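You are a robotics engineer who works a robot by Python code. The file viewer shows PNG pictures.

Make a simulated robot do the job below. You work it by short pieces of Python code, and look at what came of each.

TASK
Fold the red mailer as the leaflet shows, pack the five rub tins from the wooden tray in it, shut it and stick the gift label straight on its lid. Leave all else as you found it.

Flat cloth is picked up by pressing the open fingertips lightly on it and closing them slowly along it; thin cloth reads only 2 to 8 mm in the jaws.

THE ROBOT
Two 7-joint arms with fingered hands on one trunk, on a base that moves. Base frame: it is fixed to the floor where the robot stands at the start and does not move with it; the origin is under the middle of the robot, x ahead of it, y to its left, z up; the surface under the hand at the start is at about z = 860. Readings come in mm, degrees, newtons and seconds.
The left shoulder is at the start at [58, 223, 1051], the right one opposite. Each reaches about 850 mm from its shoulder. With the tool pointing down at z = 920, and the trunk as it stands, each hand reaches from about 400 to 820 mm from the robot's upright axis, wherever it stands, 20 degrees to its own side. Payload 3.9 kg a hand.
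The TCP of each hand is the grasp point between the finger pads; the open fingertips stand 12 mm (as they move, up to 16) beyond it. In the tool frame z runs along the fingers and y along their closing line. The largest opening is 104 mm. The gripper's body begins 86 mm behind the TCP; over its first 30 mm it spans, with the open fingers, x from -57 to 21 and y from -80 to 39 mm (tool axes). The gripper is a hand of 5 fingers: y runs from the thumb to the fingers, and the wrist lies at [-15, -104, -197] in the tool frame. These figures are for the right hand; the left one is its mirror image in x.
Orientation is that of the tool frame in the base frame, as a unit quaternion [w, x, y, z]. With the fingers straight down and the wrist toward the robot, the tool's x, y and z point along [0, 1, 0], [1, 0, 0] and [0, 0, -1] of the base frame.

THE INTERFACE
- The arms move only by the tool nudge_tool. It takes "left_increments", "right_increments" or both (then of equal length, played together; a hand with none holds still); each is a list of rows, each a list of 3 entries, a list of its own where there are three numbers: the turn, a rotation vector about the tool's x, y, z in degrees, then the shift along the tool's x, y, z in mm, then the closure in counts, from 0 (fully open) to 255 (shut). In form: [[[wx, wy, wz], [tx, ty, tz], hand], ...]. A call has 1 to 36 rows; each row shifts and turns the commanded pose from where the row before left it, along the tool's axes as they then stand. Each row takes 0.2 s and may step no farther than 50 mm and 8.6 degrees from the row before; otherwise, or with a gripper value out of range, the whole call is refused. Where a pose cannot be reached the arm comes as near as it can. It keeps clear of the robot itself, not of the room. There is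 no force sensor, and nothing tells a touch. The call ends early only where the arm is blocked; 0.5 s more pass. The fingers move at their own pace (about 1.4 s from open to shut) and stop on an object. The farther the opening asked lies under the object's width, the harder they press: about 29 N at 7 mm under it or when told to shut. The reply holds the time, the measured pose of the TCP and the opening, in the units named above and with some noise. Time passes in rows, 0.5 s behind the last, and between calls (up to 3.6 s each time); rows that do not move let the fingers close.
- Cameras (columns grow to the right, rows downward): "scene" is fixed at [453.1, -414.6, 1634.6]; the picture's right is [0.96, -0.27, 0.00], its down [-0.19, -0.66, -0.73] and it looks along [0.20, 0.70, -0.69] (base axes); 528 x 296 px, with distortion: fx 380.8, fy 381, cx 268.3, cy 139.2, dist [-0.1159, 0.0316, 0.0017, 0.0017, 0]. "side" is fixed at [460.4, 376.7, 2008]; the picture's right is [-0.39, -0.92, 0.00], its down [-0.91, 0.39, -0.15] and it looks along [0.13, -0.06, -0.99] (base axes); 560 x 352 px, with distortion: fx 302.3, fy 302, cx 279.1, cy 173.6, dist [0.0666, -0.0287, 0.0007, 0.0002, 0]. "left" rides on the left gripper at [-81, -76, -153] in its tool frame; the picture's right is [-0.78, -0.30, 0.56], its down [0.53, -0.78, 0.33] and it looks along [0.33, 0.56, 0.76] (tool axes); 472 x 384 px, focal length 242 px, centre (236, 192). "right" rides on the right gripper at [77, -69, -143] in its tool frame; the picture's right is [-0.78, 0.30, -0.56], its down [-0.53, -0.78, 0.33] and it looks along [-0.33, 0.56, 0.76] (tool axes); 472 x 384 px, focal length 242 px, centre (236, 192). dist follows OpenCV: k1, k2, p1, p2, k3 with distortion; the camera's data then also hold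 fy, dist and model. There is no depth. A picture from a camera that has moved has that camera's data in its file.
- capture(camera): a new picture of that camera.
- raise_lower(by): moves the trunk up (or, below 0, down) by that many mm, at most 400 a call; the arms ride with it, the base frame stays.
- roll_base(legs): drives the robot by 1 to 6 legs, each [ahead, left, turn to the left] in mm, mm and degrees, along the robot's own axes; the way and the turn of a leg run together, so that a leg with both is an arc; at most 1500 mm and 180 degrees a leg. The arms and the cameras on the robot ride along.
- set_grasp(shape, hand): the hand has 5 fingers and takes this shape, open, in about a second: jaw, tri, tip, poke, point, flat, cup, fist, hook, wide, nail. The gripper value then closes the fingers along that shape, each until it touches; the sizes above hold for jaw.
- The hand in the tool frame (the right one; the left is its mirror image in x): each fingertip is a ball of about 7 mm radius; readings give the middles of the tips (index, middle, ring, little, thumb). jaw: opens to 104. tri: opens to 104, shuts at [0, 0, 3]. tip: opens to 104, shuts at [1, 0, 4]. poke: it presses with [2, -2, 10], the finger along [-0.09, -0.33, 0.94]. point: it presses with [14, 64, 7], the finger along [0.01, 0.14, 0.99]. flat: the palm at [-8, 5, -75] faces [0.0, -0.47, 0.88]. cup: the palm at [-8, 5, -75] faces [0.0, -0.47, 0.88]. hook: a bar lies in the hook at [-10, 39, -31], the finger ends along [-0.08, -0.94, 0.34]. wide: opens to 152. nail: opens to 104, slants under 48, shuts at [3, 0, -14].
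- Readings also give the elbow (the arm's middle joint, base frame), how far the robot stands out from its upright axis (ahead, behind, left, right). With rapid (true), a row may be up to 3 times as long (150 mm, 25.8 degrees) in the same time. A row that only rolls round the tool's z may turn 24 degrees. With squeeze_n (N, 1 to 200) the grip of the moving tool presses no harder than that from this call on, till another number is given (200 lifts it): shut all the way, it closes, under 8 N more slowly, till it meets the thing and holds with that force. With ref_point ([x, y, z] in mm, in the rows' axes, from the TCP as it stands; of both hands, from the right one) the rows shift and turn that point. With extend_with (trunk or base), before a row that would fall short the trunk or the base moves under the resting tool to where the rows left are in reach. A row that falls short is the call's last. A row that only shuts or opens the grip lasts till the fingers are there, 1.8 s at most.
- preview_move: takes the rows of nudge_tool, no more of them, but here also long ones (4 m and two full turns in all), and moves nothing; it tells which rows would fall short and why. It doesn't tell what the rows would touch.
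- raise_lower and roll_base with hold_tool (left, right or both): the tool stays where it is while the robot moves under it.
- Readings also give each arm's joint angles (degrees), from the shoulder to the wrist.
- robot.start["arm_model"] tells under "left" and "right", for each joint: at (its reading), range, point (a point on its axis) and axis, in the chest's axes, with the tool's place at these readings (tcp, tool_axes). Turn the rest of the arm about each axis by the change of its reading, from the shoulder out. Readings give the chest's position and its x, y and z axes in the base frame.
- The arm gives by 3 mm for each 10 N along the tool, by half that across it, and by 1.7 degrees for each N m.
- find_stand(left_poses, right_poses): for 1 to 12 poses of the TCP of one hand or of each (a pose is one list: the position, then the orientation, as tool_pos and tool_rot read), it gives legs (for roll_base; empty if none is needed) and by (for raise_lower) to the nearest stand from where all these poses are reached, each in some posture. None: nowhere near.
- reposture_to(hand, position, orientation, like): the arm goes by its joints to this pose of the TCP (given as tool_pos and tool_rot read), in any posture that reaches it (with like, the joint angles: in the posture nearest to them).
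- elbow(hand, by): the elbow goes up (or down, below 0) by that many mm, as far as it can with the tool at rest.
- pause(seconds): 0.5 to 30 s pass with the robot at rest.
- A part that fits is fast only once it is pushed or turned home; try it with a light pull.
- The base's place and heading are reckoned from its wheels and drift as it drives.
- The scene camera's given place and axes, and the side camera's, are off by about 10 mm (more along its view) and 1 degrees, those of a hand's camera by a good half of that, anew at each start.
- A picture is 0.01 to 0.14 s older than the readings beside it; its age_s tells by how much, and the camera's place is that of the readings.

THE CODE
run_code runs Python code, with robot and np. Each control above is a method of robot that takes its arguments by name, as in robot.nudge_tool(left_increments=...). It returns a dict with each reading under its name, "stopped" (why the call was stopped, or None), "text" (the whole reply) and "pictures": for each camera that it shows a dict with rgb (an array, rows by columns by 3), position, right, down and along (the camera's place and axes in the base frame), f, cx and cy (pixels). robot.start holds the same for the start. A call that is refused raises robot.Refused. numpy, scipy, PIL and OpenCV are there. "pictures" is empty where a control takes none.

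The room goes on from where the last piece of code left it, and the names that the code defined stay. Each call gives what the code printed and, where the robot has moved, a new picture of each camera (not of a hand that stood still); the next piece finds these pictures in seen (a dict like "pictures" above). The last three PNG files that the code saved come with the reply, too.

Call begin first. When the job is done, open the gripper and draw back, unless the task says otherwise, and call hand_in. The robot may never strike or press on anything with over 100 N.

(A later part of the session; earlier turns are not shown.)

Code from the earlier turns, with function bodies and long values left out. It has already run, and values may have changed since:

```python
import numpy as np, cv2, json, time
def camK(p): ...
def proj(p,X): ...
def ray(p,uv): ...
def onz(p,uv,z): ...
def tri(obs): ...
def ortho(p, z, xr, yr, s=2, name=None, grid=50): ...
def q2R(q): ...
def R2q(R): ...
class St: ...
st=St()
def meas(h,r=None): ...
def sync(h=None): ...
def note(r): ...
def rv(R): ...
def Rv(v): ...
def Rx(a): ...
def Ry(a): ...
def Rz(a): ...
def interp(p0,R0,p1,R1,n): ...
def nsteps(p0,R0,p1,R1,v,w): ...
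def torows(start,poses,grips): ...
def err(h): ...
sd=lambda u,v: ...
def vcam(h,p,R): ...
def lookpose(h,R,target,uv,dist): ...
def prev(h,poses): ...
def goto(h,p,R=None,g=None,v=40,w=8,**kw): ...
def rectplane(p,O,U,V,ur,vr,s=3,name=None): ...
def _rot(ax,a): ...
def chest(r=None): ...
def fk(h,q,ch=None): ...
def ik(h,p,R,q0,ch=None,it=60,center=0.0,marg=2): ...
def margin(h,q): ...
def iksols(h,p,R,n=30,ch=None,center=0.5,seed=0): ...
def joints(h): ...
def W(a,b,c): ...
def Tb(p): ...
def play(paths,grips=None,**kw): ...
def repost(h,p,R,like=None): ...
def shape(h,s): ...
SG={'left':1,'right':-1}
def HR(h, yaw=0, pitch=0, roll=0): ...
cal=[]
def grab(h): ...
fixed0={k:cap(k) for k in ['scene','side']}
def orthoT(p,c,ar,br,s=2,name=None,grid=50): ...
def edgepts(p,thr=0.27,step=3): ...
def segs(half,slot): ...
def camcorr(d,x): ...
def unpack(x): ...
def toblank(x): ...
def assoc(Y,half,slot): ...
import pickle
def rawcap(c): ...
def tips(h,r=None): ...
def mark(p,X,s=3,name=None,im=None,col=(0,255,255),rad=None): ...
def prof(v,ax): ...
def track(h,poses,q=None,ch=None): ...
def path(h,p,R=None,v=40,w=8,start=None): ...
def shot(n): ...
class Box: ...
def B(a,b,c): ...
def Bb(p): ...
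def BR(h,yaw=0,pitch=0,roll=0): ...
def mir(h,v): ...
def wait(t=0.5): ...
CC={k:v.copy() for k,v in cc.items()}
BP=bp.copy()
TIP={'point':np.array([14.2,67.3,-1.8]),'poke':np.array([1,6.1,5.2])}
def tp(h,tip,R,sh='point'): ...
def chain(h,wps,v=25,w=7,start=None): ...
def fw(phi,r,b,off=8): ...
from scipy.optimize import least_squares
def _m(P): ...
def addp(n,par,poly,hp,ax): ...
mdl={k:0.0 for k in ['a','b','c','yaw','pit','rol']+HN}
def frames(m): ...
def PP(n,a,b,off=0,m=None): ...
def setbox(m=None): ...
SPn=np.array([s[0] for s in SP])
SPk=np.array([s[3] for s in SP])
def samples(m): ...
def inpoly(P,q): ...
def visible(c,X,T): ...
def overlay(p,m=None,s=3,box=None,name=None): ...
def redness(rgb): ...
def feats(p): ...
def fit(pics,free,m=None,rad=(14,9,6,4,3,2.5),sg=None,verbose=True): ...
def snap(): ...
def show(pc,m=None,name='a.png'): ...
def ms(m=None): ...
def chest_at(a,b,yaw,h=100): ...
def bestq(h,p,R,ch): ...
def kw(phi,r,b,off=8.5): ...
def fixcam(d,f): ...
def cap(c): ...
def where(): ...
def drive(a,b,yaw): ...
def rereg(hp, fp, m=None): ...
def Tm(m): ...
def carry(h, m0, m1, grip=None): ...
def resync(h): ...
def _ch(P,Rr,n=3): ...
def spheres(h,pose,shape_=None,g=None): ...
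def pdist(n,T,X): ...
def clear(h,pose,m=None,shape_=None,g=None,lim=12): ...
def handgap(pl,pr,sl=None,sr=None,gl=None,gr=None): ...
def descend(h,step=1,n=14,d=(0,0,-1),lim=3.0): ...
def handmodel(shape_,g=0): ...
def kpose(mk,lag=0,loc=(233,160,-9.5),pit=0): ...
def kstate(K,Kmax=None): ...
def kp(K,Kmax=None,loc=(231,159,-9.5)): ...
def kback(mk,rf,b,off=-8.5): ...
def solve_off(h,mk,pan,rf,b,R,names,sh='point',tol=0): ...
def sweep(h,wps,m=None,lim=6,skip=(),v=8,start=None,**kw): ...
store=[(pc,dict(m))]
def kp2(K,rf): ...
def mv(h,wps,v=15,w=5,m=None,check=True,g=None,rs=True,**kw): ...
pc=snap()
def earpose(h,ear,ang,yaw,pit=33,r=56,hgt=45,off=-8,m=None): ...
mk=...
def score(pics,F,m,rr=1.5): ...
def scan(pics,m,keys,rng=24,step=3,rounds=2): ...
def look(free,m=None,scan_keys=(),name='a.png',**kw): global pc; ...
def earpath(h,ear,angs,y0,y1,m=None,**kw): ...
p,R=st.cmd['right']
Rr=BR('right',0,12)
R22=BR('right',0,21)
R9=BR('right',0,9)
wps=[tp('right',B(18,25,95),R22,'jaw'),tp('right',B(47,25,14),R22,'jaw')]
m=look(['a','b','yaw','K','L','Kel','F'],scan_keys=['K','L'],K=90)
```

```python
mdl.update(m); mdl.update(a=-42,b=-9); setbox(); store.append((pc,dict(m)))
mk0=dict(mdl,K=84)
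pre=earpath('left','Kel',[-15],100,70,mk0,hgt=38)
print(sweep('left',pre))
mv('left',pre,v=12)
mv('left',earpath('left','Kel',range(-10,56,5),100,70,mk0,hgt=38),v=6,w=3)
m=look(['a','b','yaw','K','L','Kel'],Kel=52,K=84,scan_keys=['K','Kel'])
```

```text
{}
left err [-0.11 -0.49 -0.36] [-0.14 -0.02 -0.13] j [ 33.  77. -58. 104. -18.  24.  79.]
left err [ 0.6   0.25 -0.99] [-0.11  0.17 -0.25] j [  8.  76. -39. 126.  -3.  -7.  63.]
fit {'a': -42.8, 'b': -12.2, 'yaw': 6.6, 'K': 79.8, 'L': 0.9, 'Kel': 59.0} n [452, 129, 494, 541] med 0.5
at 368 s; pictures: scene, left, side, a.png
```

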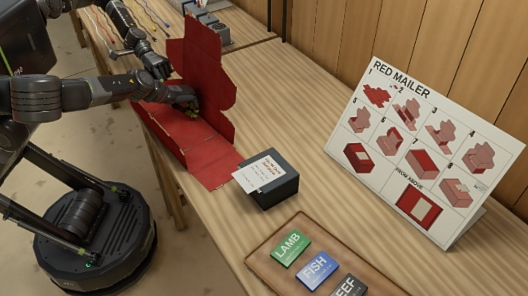

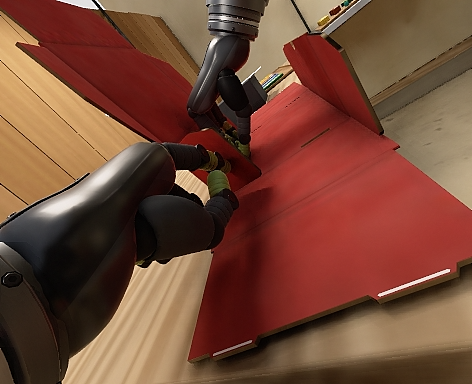

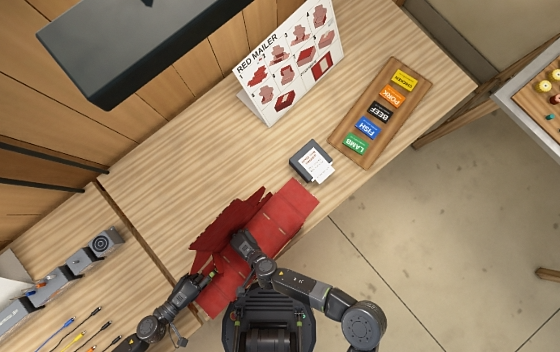

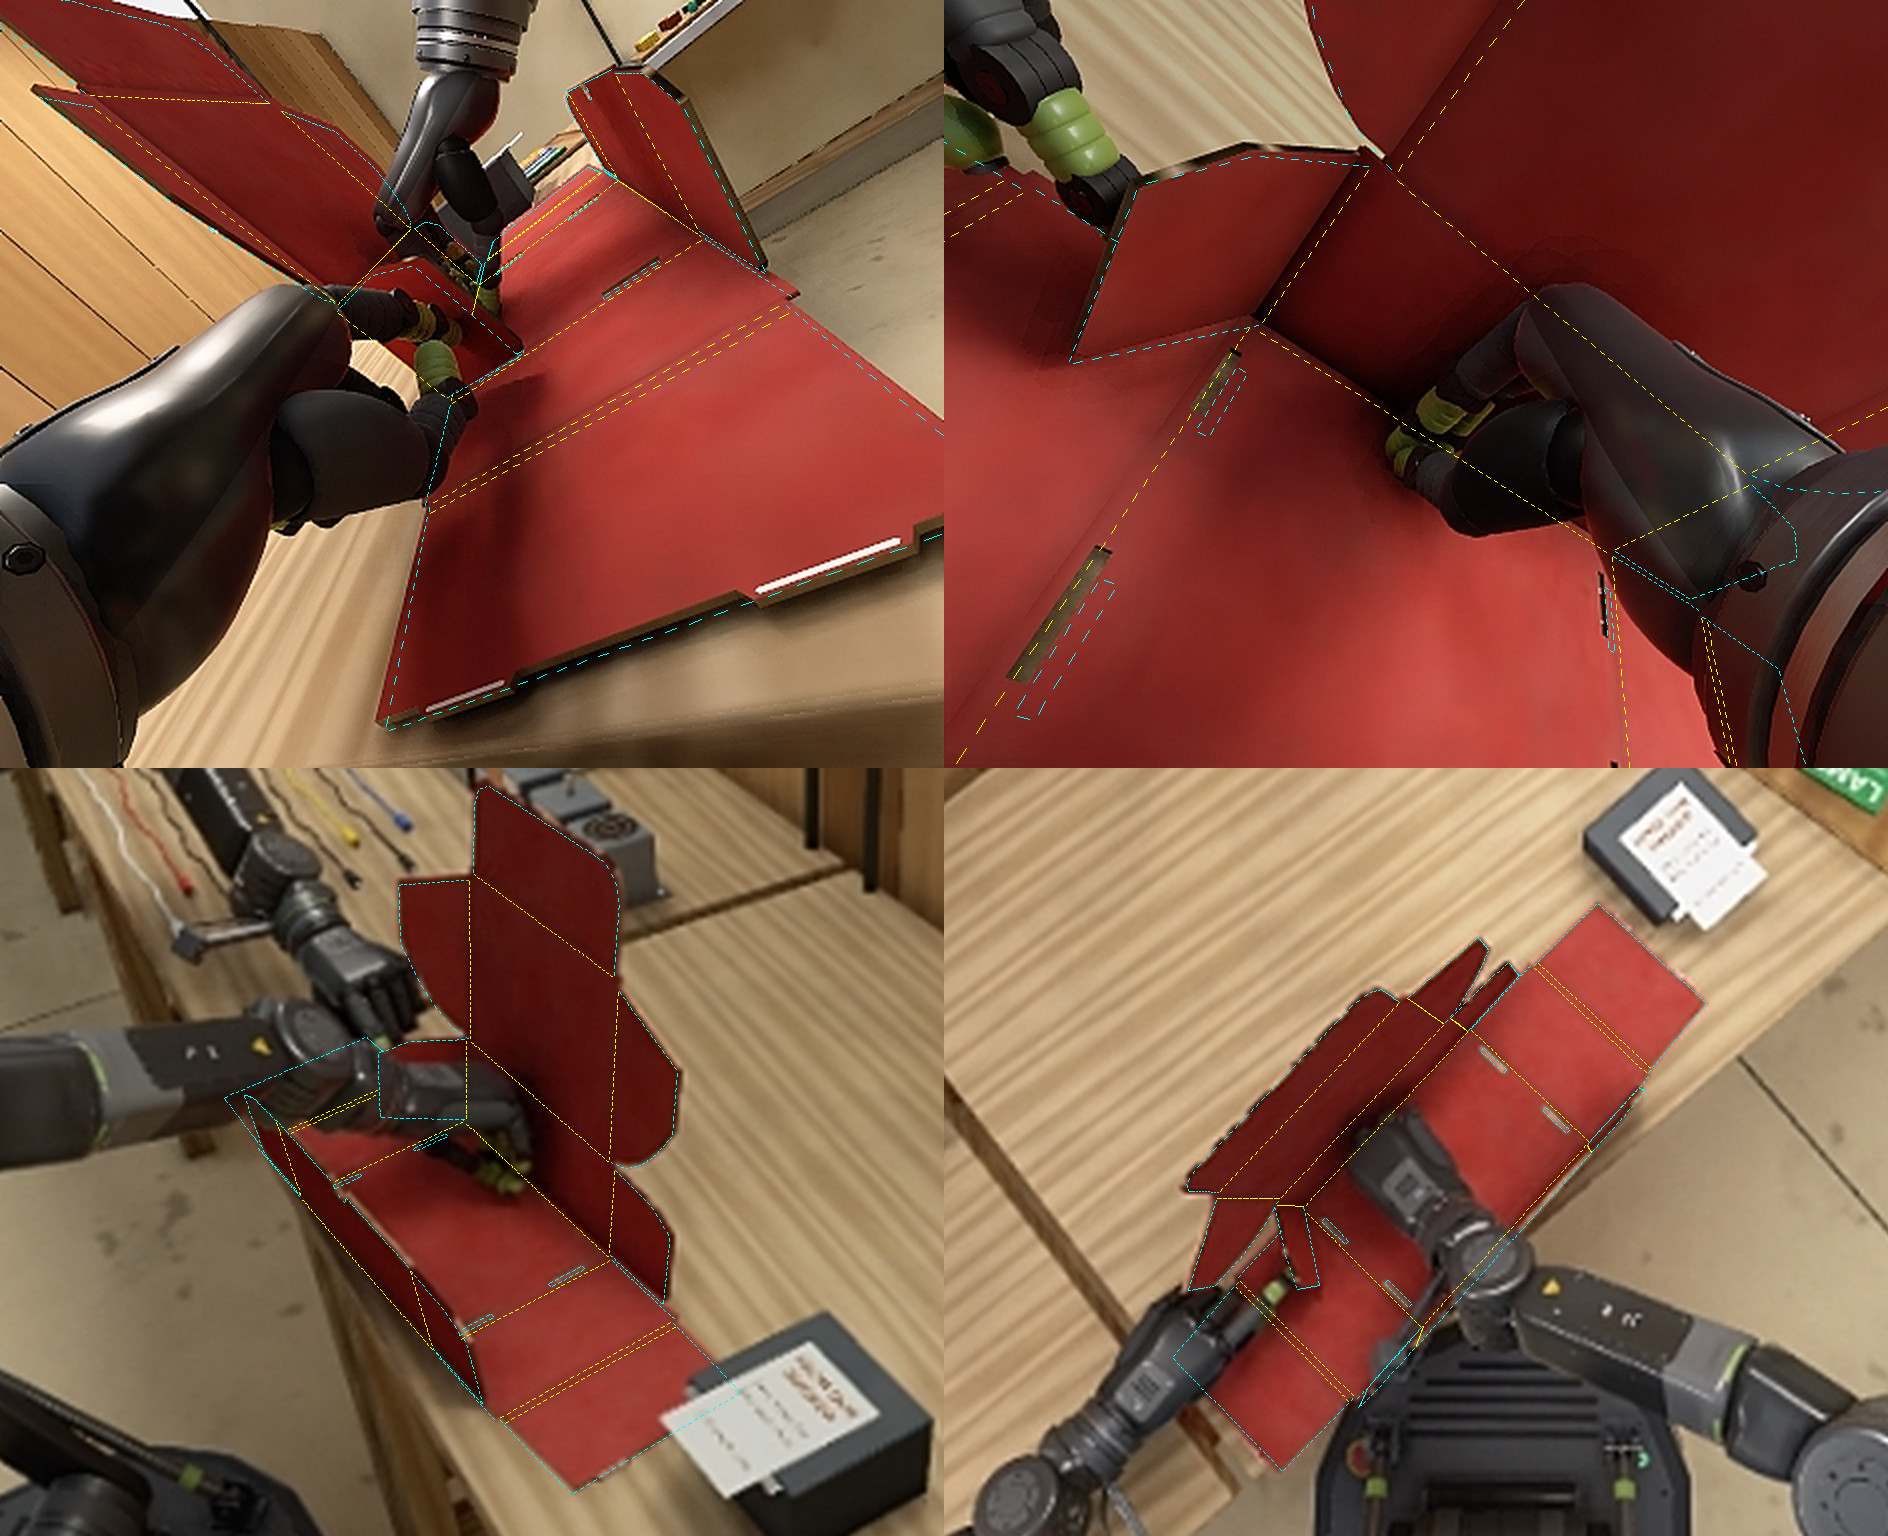

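```python
store.append((pc,dict(m)))
for pcs,ms_ in store:
    out=[]
    for ks in (['left'],['right'],['scene','side']):
        mm_=fit([pcs[k] for k in ks],['a','b','c'] if len(ks)==1 else ['a','b','c','yaw'],ms_,verbose=False); out.append([round(mm_[k],1) for k in ('a','b','c','yaw')])
    print(out)
```

```text
[[-31.8, -3.4, 2.2, 0.4], [-30.4, 2.6, -2.1, 0.4], [-32.6, -4.3, 2.9, 0.6]]
[[-33.2, -4.3, 0.9, 0.5], [-30.5, 2.7, -1.3, 0.5], [-32.0, -3.9, 4.1, 0.5]]
[[-32.4, -4.5, 0.6, 0.6], [-30.3, 2.9, -2.9, 0.6], [-33.1, -4.7, 3.9, 0.6]]
[[-42.2, -13.3, -0.7, 6.6], [-40.8, -5.9, -0.8, 6.6], [-41.7, -11.7, 4.2, 6.5]]
[[-42.8, -10.5, -0.3, 6.7], [-39.1, -6.4, -0.2, 6.7], [-42.3, -12.4, 2.6, 6.6]]
[[-42.9, -14.5, 0.7, 6.6], [-37.0, -9.4, -2.5, 6.6], [-42.7, -12.5, 2.8, 6.7]]
at 368 s; pictures: none, as the robot has not moved
```

```python
lib12 = r'''
def observe(p,Fp,m,rd):
    r,lum,rm=Fp; X,D,T=samples(m)
    use=np.array([k!='hinge' or abs(m[n])>25 for n,k in zip(SPn,SPk)])
    uv=proj(p,X); t=proj(p,X+D)-uv; sc=np.linalg.norm(t,axis=1); H,Wd=r.shape
    ok=use&visible(p['position'],X,T)&np.isfinite(uv).all(1)&(uv[:,0]>3)&(uv[:,0]<Wd-4)&(uv[:,1]>3)&(uv[:,1]<H-4)&(sc>.05)
    i=np.where(ok)[0]; nrm=np.c_[-t[i,1],t[i,0]]/sc[i,None]
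    rr=rd*(0.5 if p['h'] in('scene','side') and rd>4 else 1)
    ss=np.arange(-rr,rr+.01,.25); G=(uv[i,None]+nrm[:,None]*ss[None,:,None]).astype(np.float32)
    def sm(img,o): 
        Gq=(G+nrm[:,None]*o).astype(np.float32); return cv2.remap(img.astype(np.float32),Gq[...,0],Gq[...,1],cv2.INTER_LINEAR,borderMode=cv2.BORDER_REPLICATE)
    g=np.abs(sm(r,-1)-sm(r,1))*2.5+np.abs(sm(lum,-1)-sm(lum,1))*.7
    g=g*(np.maximum(sm(r,-1.5),sm(r,1.5))>.28)*(sm(rm,0)<.5)
    j=(g*np.exp(-.5*(ss/rr)**2)).argmax(1); gm=g[np.arange(len(i)),j]
    k=(gm>.06)&(sm(rm,0)[:,len(ss)//2]<.5)&(j>0)&(j<len(ss)-1)
    dist=np.linalg.norm(X[i]-p['position'],axis=1)
    return i[k],G[np.arange(len(i)),j][k],nrm[k],(np.minimum(gm/.25,1)/np.hypot(.7,1.2*p['f']/dist))[k]
'''
open('lib12.py','w').write(lib12); exec(lib12)
zero={k:0.0 for k in mdl}
sets=[([camcorr(d,CC[d['h']]) for d in cal]+[dict(camcorr(fixed0[k],CC[k]),h=k) for k in fixed0],dict(zero,a=BP[0],b=BP[1],yaw=BP[2],c=-0.5),['a','b','yaw'],0)]
for pcs,ms_ in store: sets.append((list(pcs.values()),dict(ms_,c=-0.5),['a','b','yaw','K','L','F','Wl','Kel'],1))
FS=[[feats(p) for p in s[0]] for s in sets]
nh=sum(1 for s in sets for p in s[0] if p['h'] in SG)
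ng=14+12+3; offs=np.cumsum([ng]+[len(s[2]) for s in sets])
z0=np.r_[np.zeros(ng),np.concatenate([[s[1][k] for k in s[2]] for s in sets]),np.zeros(6*nh)]
zs=np.r_[[6,6,8,.6,.6,.6,.02]*2,[5,5,8,.3,.3,.3]*2,5,5,.5,[8]*(offs[-1]-ng),np.tile([.8,.8,.8,.15,.15,.15],nh)]
def build(z):
    out=[];j=offs[-1]
    for si,(P_,m0_,fr,stand) in enumerate(sets):
        mm_=dict(m0_); mm_.update(zip(fr,z[offs[si]:offs[si+1]])); Q=[]
        for p in P_:
            h=p['h']
            if h in SG:
                g=z[0:7] if h=='left' else z[7:14]; o=camcorr(p,g[:6]+z[j:j+6]); j+=6; o['f']=p['f']*(1+g[6])
            else:
                o=camcorr(p,z[14:20] if h=='scene' else z[20:26])
                if stand: o=fixcam(o,z[26:29])
            Q.append(o)
        out.append((Q,mm_))
    return out
z=z0.copy(); t0=time.time()
for rd in (10,7,5,3.5):
    Bd=build(z); OB=[[observe(p,f_,mm_,rd) for p,f_ in zip(Q,Fs)] for (Q,mm_),Fs in zip(Bd,FS)]
    def resz(z):
        out=[]
        for (Q,mm_),ob in zip(build(z),OB):
            X=samples(mm_)[0]; out+=[((proj(p,X[i])-g)*nr).sum(1)*w*.6 for p,(i,g,nr,w) in zip(Q,ob)]
        return np.nan_to_num(np.concatenate(out+[(z-z0)/zs]))
    sol=least_squares(resz,z,loss='soft_l1',x_scale=zs,max_nfev=4); z=sol.x; print(rd,sol.cost,time.time()-t0)
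print(z[:7],z[6]*100,z[7:14],z[13]*100,z[14:20],z[20:26],z[26:29]); print([ms(b[1]) for b in build(z)][-1])
print(z[offs[-1]:].reshape(-1,6)[14:])
```

```text
10 5533.653021813456 6.278427600860596
7 3121.7764462492514 13.256328821182251
5 2090.181622246759 23.358152151107788
3.5 1959.0411864432162 32.760411500930786
[ 3.89 -0.42 -1.91 -0.09 -0.15 -0.14  0.01] 0.5150791751994238 [ 0.97  4.61 -2.51  0.15 -0.05 -0.15  0.01] 0.9412153835830593 [-4.62 -2.1   4.38 -0.2   0.21 -0.49] [11.85  7.29  8.35  0.4  -0.55 -0.29] [-0.38  4.5  -0.13]
{'a': np.float64(-44.1), 'b': np.float64(-10.8), 'c': -0.5, 'yaw': np.float64(6.8), 'F': np.float64(88.7), 'K': np.float64(81.0), 'L': np.float64(0.3), 'T': -1, 'Kel': np.float64(63.7), 'Wl': np.float64(20.1)}
[[ 0.07 -0.11 -0.43 -0.17 -0.01  0.24]
 [ 1.69  0.23 -1.62 -0.1   0.07 -0.26]
 [-1.62  0.77 -0.54 -0.1  -0.15 -0.07]
 [ 2.3  -0.21 -0.47 -0.12 -0.04 -0.01]
 [-0.56 -0.58 -0.77 -0.15  0.03  0.  ]
 [ 2.43  0.53 -2.12 -0.1   0.1  -0.2 ]
 [-0.93  0.66 -0.45  0.12 -0.03 -0.1 ]
 [ 0.8  -0.72 -0.64  0.06  0.04 -0.03]
 [-0.95 -0.39  0.02  0.04  0.01  0.04]
 [ 0.56  1.81 -1.71 -0.13 -0.01  0.16]
 [-0.63  0.82 -0.9  -0.13 -0.05 -0.16]
 [ 0.32  1.17 -0.41 -0.12  0.    0.06]]
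at 368 s; pictures: none, as the robot has not moved
```

```python
CC2={'left':z[0:6].copy(),'right':z[7:13].copy(),'scene':z[14:20].copy(),'side':z[20:26].copy()}; FSC={'left':1+z[6],'right':1+z[13]}
st.fix2=z[26:29].copy()
def cap(c):
    d=camcorr(camcorr(rawcap(c),CC[c]),CC2[c]); d['h']=c
    if c in FSC: d['f']=d['f']*FSC[c]; return d
    return fixcam(d,st.fix)
st.fix=st.fix+st.fix2
pickle.dump((CC,CC2,FSC,st.fix),open('cal2.pkl','wb'))
m=look(['a','b','yaw','K','L','Kel'],m,name=None); mdl.update(m); setbox(); print(clear('left',meas('left')),clear('right',meas('right')))
mk0=dict(mdl,K=83)
wps=earpath('left','Kel',list(range(65,126,5))+[128],100,70,mk0,hgt=38)
print(handgap(wps[-1],meas('right')),clear('right',meas('right'),dict(mk0,Kel=130),lim=30))
mv('left',wps,v=6,w=3); wait(.5)
m=look(['a','b','yaw','K','L','Kel'],Kel=126,scan_keys=['K','Kel'],name='b.png')
mv('left',earpath('left','Kel',range(120,69,-6),100,70,mk0,hgt=38),v=7,w=3); wait(1)
m=look(['a','b','yaw','K','L','Kel'],m,Kel=92,scan_keys=['K','Kel'])
```

```text
fit {'a': -44.8, 'b': -10.5, 'yaw': 6.8, 'K': 80.7, 'L': 1.1, 'Kel': 63.3} n [488, 164, 499, 535] med 0.49
{'Kel': (9.4, 9)} {'base': (-1.2, 9), 'K': (4.7, 23), 'L': (10.6, 21), 'table': (1.7, 9)}
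34.7 {'base': (-1.2, 9), 'K': (2.6, 23), 'L': (7.2, 21), 'Kel': (22.8, 5), 'table': (1.7, 9)}
left err [ 0.46 -1.18 -0.88] [-0.16  0.21 -0.  ] j [ 14.  53. -44. 132.  -7. -42.  56.]
fit {'a': -45.7, 'b': -10.8, 'yaw': 6.9, 'K': 79.4, 'L': 2.0, 'Kel': 128.3} n [383, 143, 489, 522] med 0.49
left err [-0.13 -0.95 -0.29] [-0.13 -0.06 -0.02] j [  7.  71. -38. 130.  -3. -17.  61.]
fit {'a': -44.2, 'b': -11.1, 'yaw': 6.8, 'K': 81.1, 'L': 0.3, 'Kel': 90.4} n [465, 152, 499, 542] med 0.47
at 376 s; pictures: scene, left, side, b.png, a.png
```

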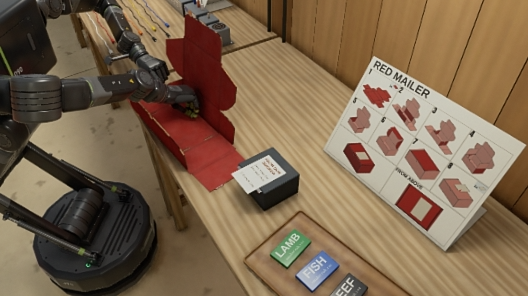

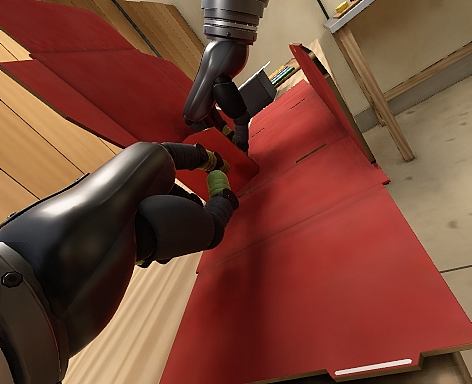

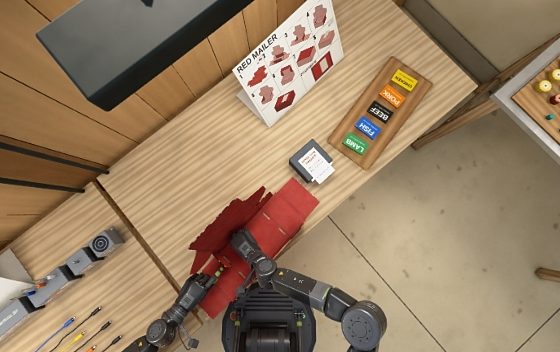

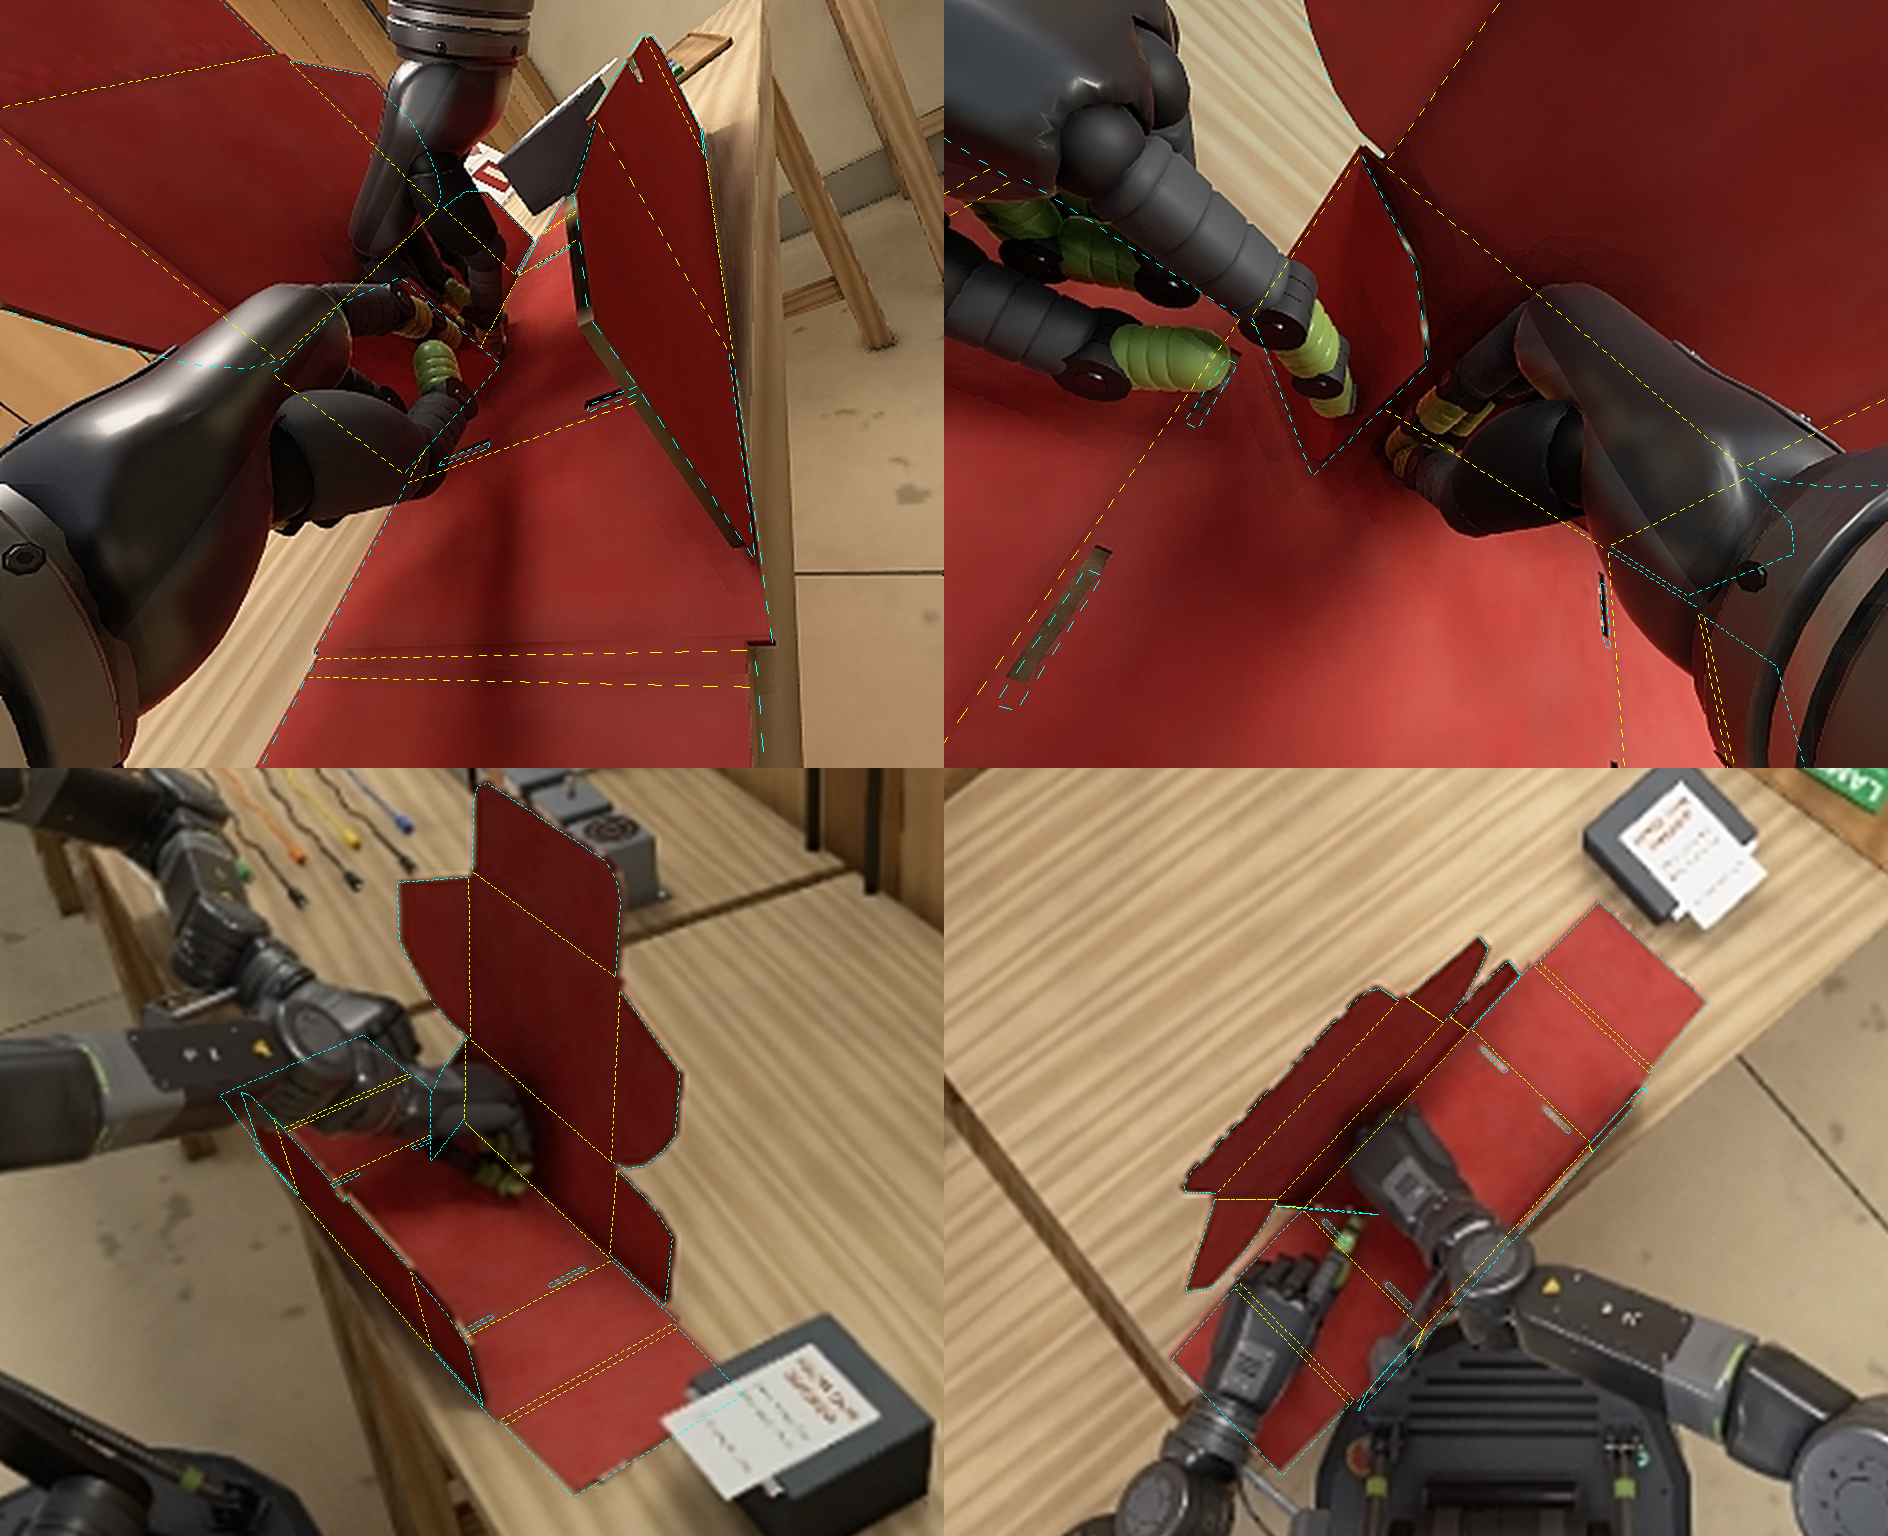

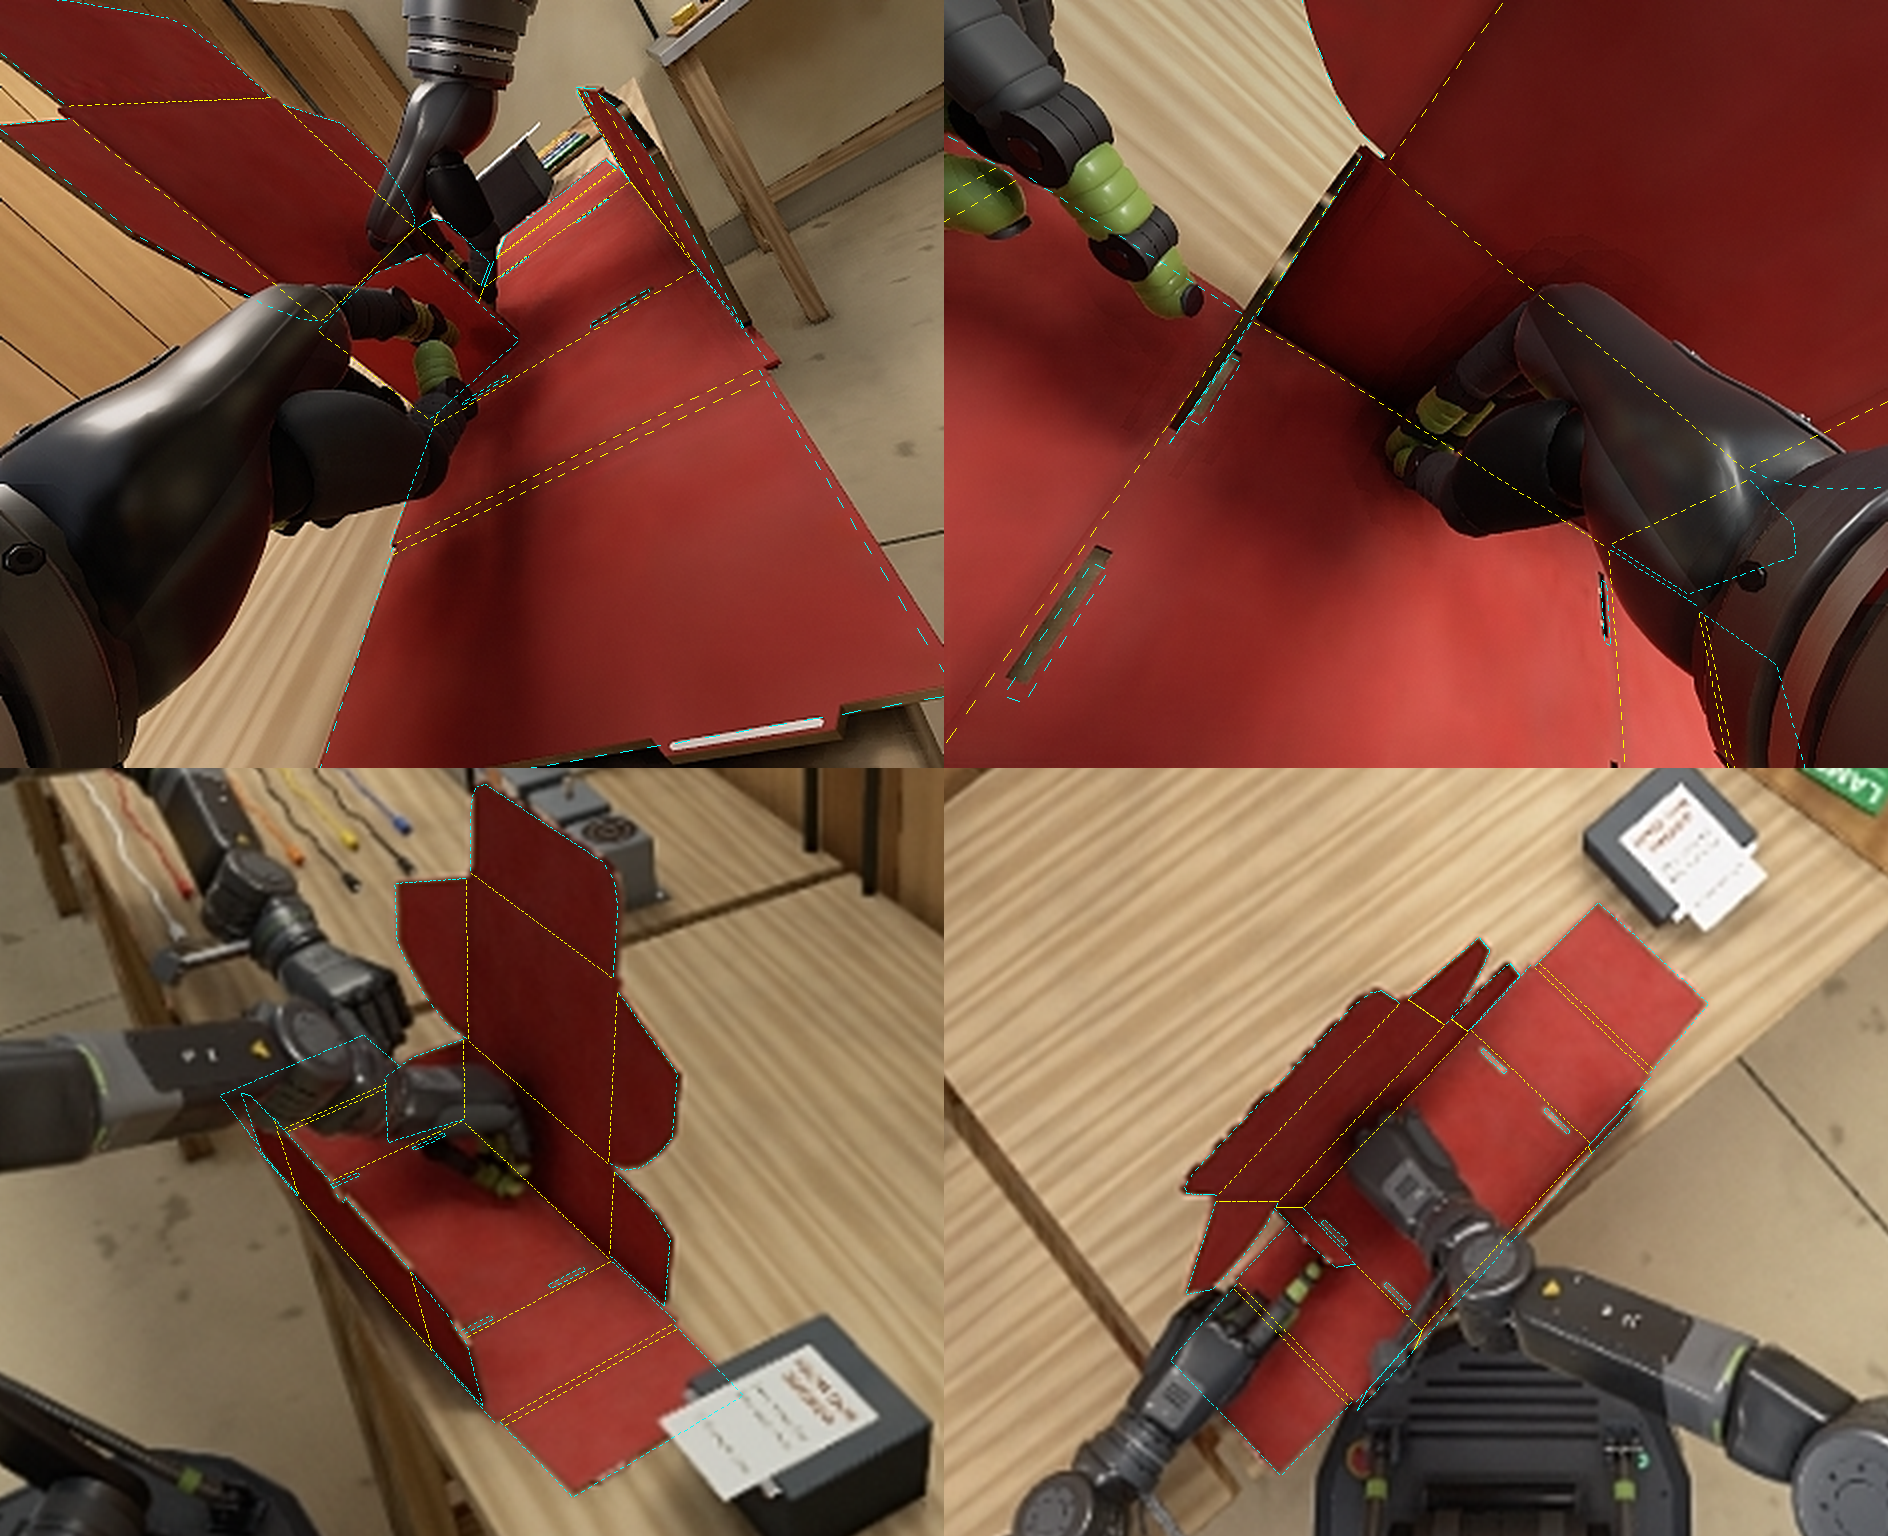

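```python
mdl.update(m); setbox(); mk0=dict(mdl,K=82)
mv('left',earpath('left','Kel',list(range(80,131,6))+[132],100,70,mk0,hgt=38),v=6,w=3); wait(.5)
mv('left',earpath('left','Kel',range(126,75,-6),100,70,mk0,hgt=38)+[tp('left',B(10,190,50),BR('left',85,33))],v=8,w=3)
m=look(['a','b','yaw','K','L','Kel'],m,Kel=94,scan_keys=['K','Kel'],name=None); mdl.update(m)
mv('left',[tp('left',B(0,220,170),BR('left',80,20))],v=25)
def evalstands(tests,stands):
    for stand in stands:
        ch=chest_at(*stand); out=[]
        for h,(p,R) in tests:
            q=bestq(h,p,R,ch); out.append(None if q is None else (round(margin(h,q)),round(q[3])))
        print(stand,out)
mk=dict(mdl,K=88,F=88)
tl=[('left',earpose('left','Fel',a,y,m=mk,hgt=38)[0]) for a,y in [(-15,70),(60,85),(130,100)]]+[('right',(B(-36,25,11),BR('right',0,0)))]
evalstands(tl,[(-560,250,-25,100),(-600,150,-15,100),(-600,50,-5,100),(-560,100,-10,100)])
tr=[('right',earpose('right',e,a,y,m=mk,hgt=40,pit=24)[0]) for e,a,y in [('Ker',-15,100),('Ker',130,70),('Fer',-15,70),('Fer',130,100)]]+[('left',(B(-36,-25,11),BR('left',0,0))),('left',(B(47,-25,11),BR('left',0,10)))]
evalstands(tr,[(-520,-250,30,100),(-540,-200,25,100),(-560,-150,20,100),(-560,-50,10,100),(-520,-300,40,100)])
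```

```text
left err [-1.03  0.31 -0.85] [-0.12  0.02 -0.3 ] j [ 14.  52. -43. 131.  -6. -42.  56.]
left err [ 0.42  0.58 -1.09] [-0.15 -0.04 -0.04] j [-33.  76.  -3. 136. -22. -10.  78.]
fit {'a': -45.0, 'b': -9.8, 'yaw': 7.1, 'K': 80.2, 'L': 1.7, 'Kel': 96.5} n [497, 156, 495, 542] med 0.49
Traceback (most recent call last):
  File "code74", line 6, in <module>
    mv('left',[tp('left',B(0,220,170),BR('left',80,20))],v=25)
    ~~^^^^^^^^^^^^^^^^^^^^^^^^^^^^^^^^^^^^^^^^^^^^^^^^^^^^^^^^
  File "code63", line 9, in mv
    if check and wst>2: raise RuntimeError(f'my IK fails {wst} {q}')
                        ^^^^^^^^^^^^^^^^^^^^^^^^^^^^^^^^^^^^^^^^^^^^
RuntimeError: my IK fails 40.46908082063211 [ -4.79  54.58  27.16 142.    80.73 -71.79   2.68]
at 384 s; pictures: scene, left, side
```

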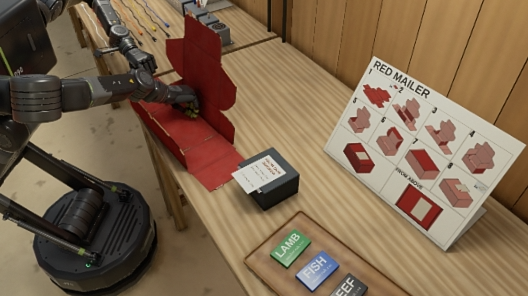

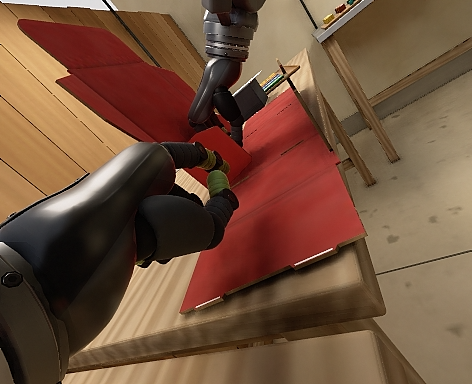

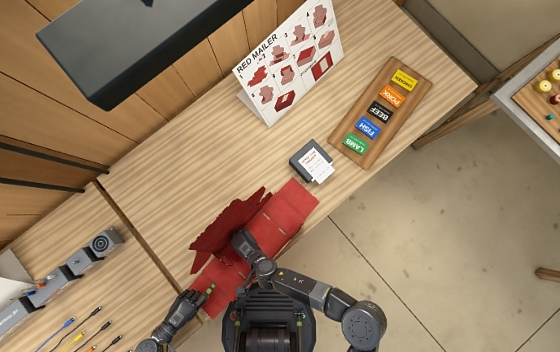

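```python
def evalstands(tests,stands):
    for stand in stands:
        ch=chest_at(*stand); out=[]
        for h,(p,R) in tests:
            q=bestq(h,p,R,ch); out.append(None if q is None else (round(margin(h,q)),round(q[3])))
        print(stand,out)
mk=dict(mdl,K=88,F=88)
tl=[('left',earpose('left','Fel',a,y,m=mk,hgt=38)[0]) for a,y in [(-15,70),(60,85),(130,100)]]+[('right',(B(-36,25,11),BR('right',0,0)))]
evalstands(tl,[(-560,250,-25,100),(-600,150,-15,100),(-600,50,-5,100),(-560,100,-10,100)])
tr=[('right',earpose('right',e,a,y,m=mk,hgt=40,pit=24)[0]) for e,a,y in [('Ker',-15,100),('Ker',130,70),('Fer',-15,70),('Fer',130,100)]]+[('left',(B(-36,-25,11),BR('left',0,0))),('left',(B(47,-25,11),BR('left',0,10)))]
evalstands(tr,[(-520,-250,30,100),(-540,-200,25,100),(-560,-150,20,100),(-560,-50,10,100),(-520,-300,40,100)])
print(Tb(st.last['left_elbow']))
```

```text
(-560, 250, -25, 100) [(8, 136), (30, 114), (50, 94), (49, 95)]
(-600, 150, -15, 100) [(19, 125), (45, 99), (50, 79), (45, 94)]
(-600, 50, -5, 100) [(29, 115), (51, 87), (37, 67), (38, 98)]
(-560, 100, -10, 100) [(16, 128), (41, 103), (48, 85), (38, 106)]
(-520, -250, 30, 100) [(34, 57), (34, 110), (8, 136), (49, 95), (41, 101), (36, 86)]
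(-540, -200, 25, 100) [(26, 40), (40, 104), (15, 129), (48, 88), (38, 100), (33, 85)]
(-560, -150, 20, 100) [None, (47, 97), (23, 121), (40, 79), (36, 97), (31, 83)]
(-560, -50, 10, 100) [None, (57, 87), (36, 108), (29, 68), (29, 96), (29, 84)]
(-520, -300, 40, 100) [(40, 67), (30, 114), (4, 140), (44, 100), (35, 90), (27, 74)]
[-103.51  711.5   228.7 ]
at 384 s; pictures: none, as the robot has not moved
```

```python
import os
import inspect
s8=open('lib8.py').read(); print(s8[:3000])
print(ms())
m_=look([],name=None) if False else None
pc=snap(); show(pc,mdl,'a.png')
```

```text
from scipy.optimize import least_squares
from scipy import ndimage as ndi
SPi={n:np.where(
{'a': -45.0, 'b': -9.8, 'c': -0.5, 'yaw': 7.1, 'F': 88.6, 'K': 80.2, 'L': 1.7, 'T': -1, 'Kel': 96.5, 'Wl': 21}
at 384 s; pictures: a.png
```

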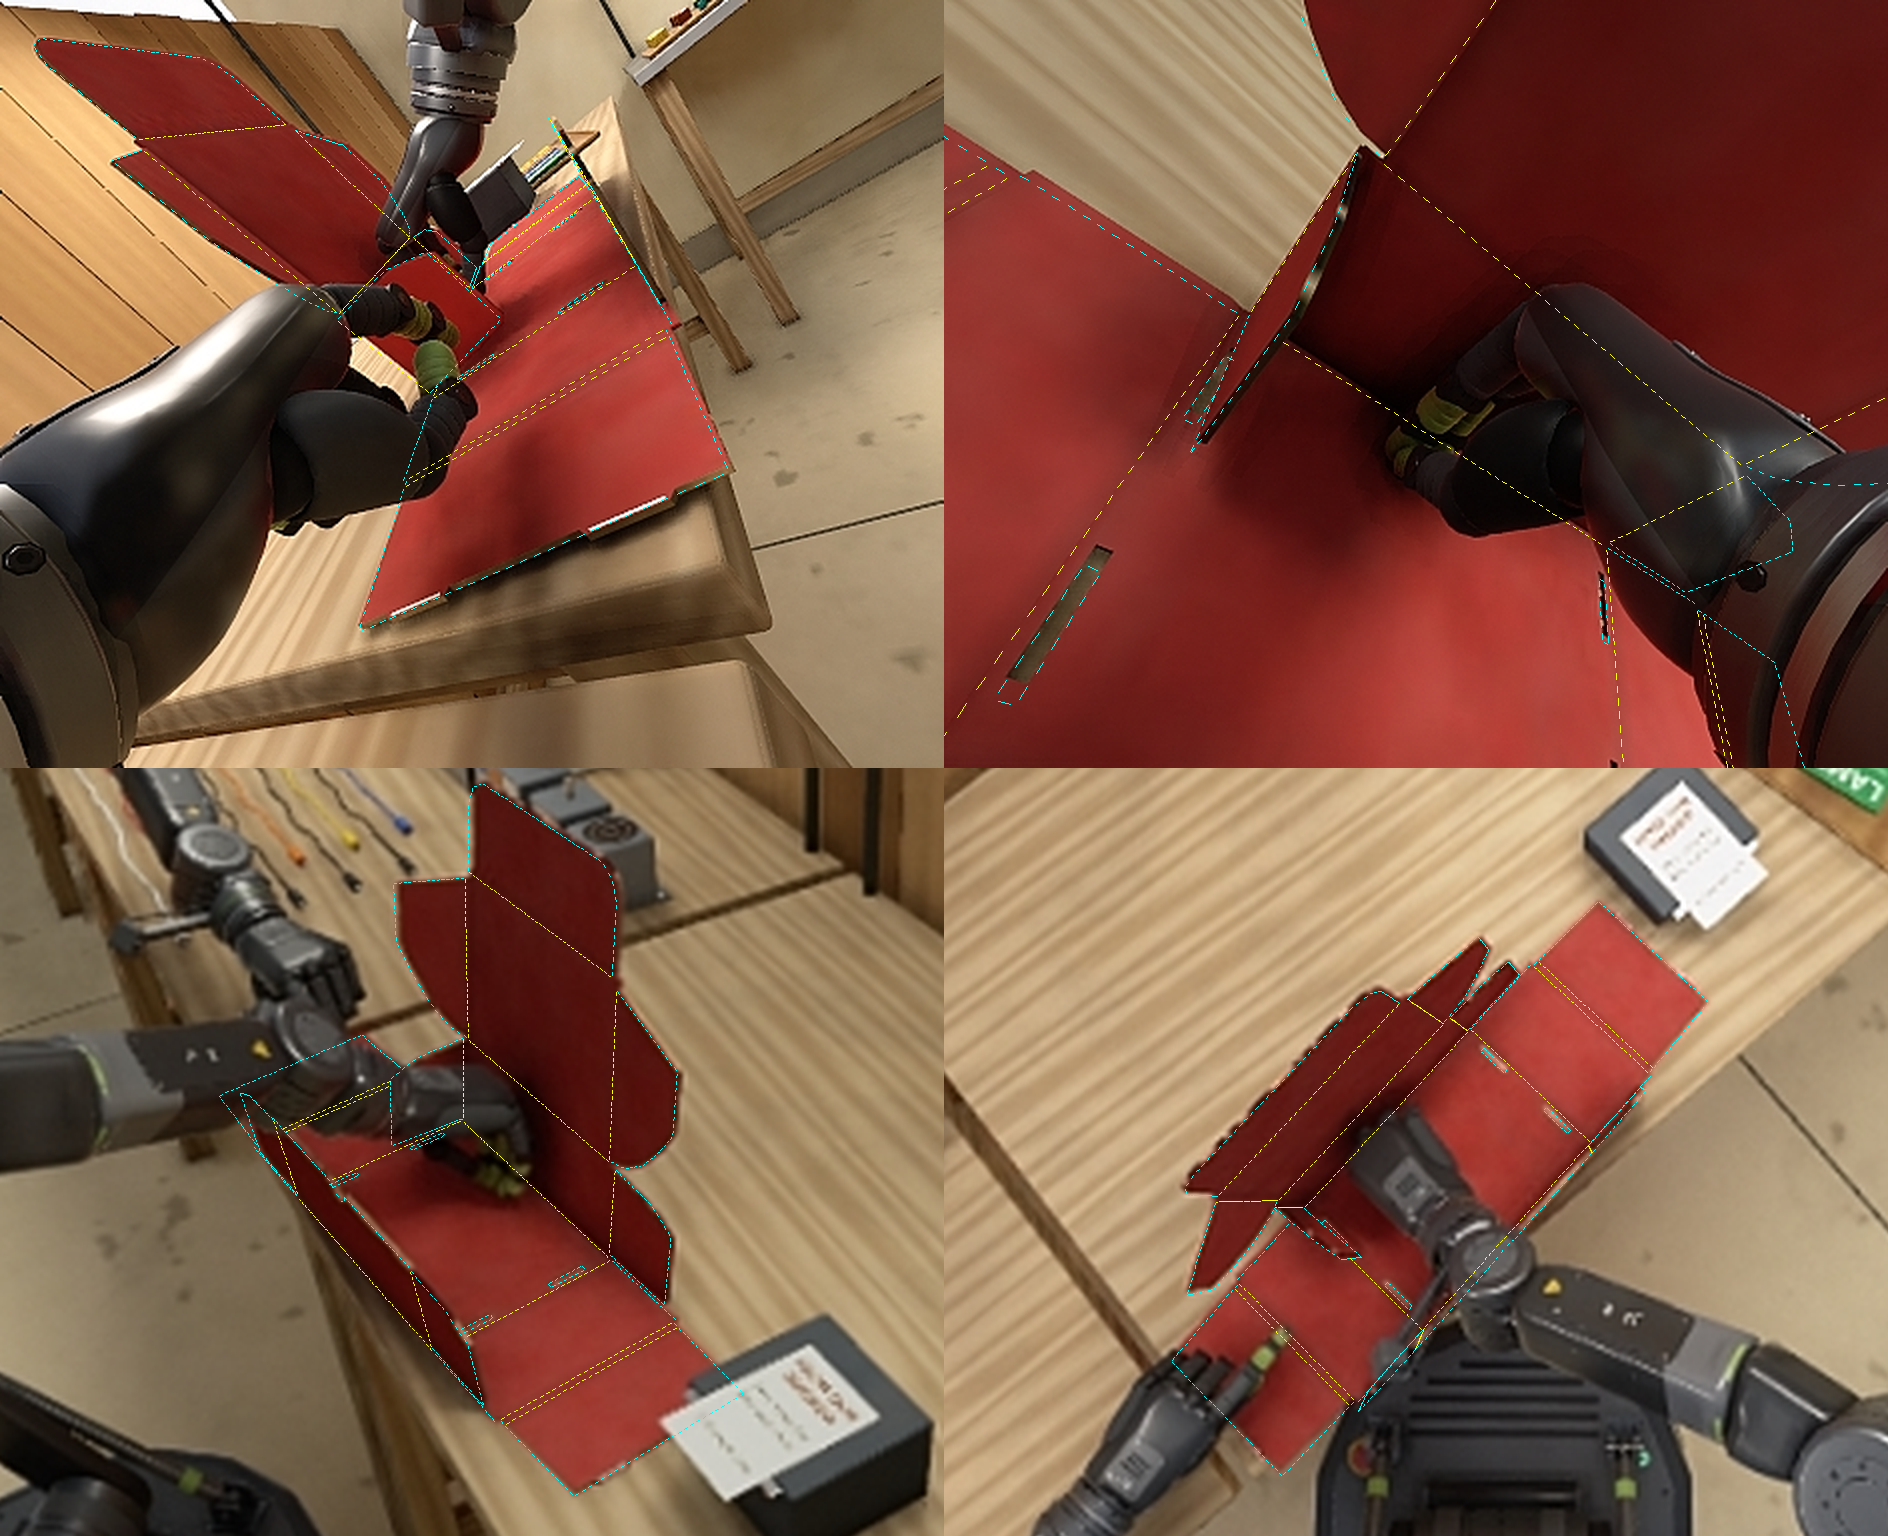

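```python
setbox()
print(Bb(st.cmd['right'][0]),Bb(meas('right')[0]))
p,R=st.cmd['right']
wps=[(p,BR('right',0,21))]
print(rv(R.T@BR('right',0,9)))
# yaw used now
for y in range(-30,90,10): print(y,np.linalg.norm(rv(R.T@BR('right',y,9))).round(1),end='; ')
```

```text
[47.64 26.01  5.48] [47.78 26.84 11.5 ]
[ 0.    0.07 -0.45]
-30 29.5; -20 19.5; -10 9.5; 0 0.5; 10 10.5; 20 20.5; 30 30.5; 40 40.5; 50 50.5; 60 60.5; 70 70.5; 80 80.5;
at 384 s; pictures: none, as the robot has not moved
```

```python
mv('right',[(B(47,26,6),BR('right',0,20))],v=8,w=2.5)
mv('right',[(B(44,26,16),BR('right',0,20)),(B(20,20,50),BR('right',0,10))],v=8,w=3)
mdl=look(['a','b','yaw','K','L','T','Kel','F','Wl'],scan_keys=['K','Kel'],K=92); setbox(); print(ms())
```

```text
right err [ 0.16 -0.41  6.4 ] [ 0.02 -0.17 -0.11] j [  87.   21. -109.   96.   24.  -29.   72.]
right err [-0.   0.2  0.8] [-0.24 -0.1  -0.17] j [ 105.   19. -119.   99.   51.  -28.   63.]
fit {'a': -45.0, 'b': -9.7, 'yaw': 7.1, 'K': 84.4, 'L': 1.0, 'T': -0.3, 'Kel': 95.9, 'F': 88.2, 'Wl': 20.1} n [484, 162, 522, 557] med 0.48
{'a': -45.0, 'b': -9.7, 'c': -0.5, 'yaw': 7.1, 'F': 88.2, 'K': 84.4, 'L': 1.0, 'T': -0.3, 'Kel': 95.9, 'Wl': 20.1}
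at 388 s; pictures: scene, right, side, a.png
```

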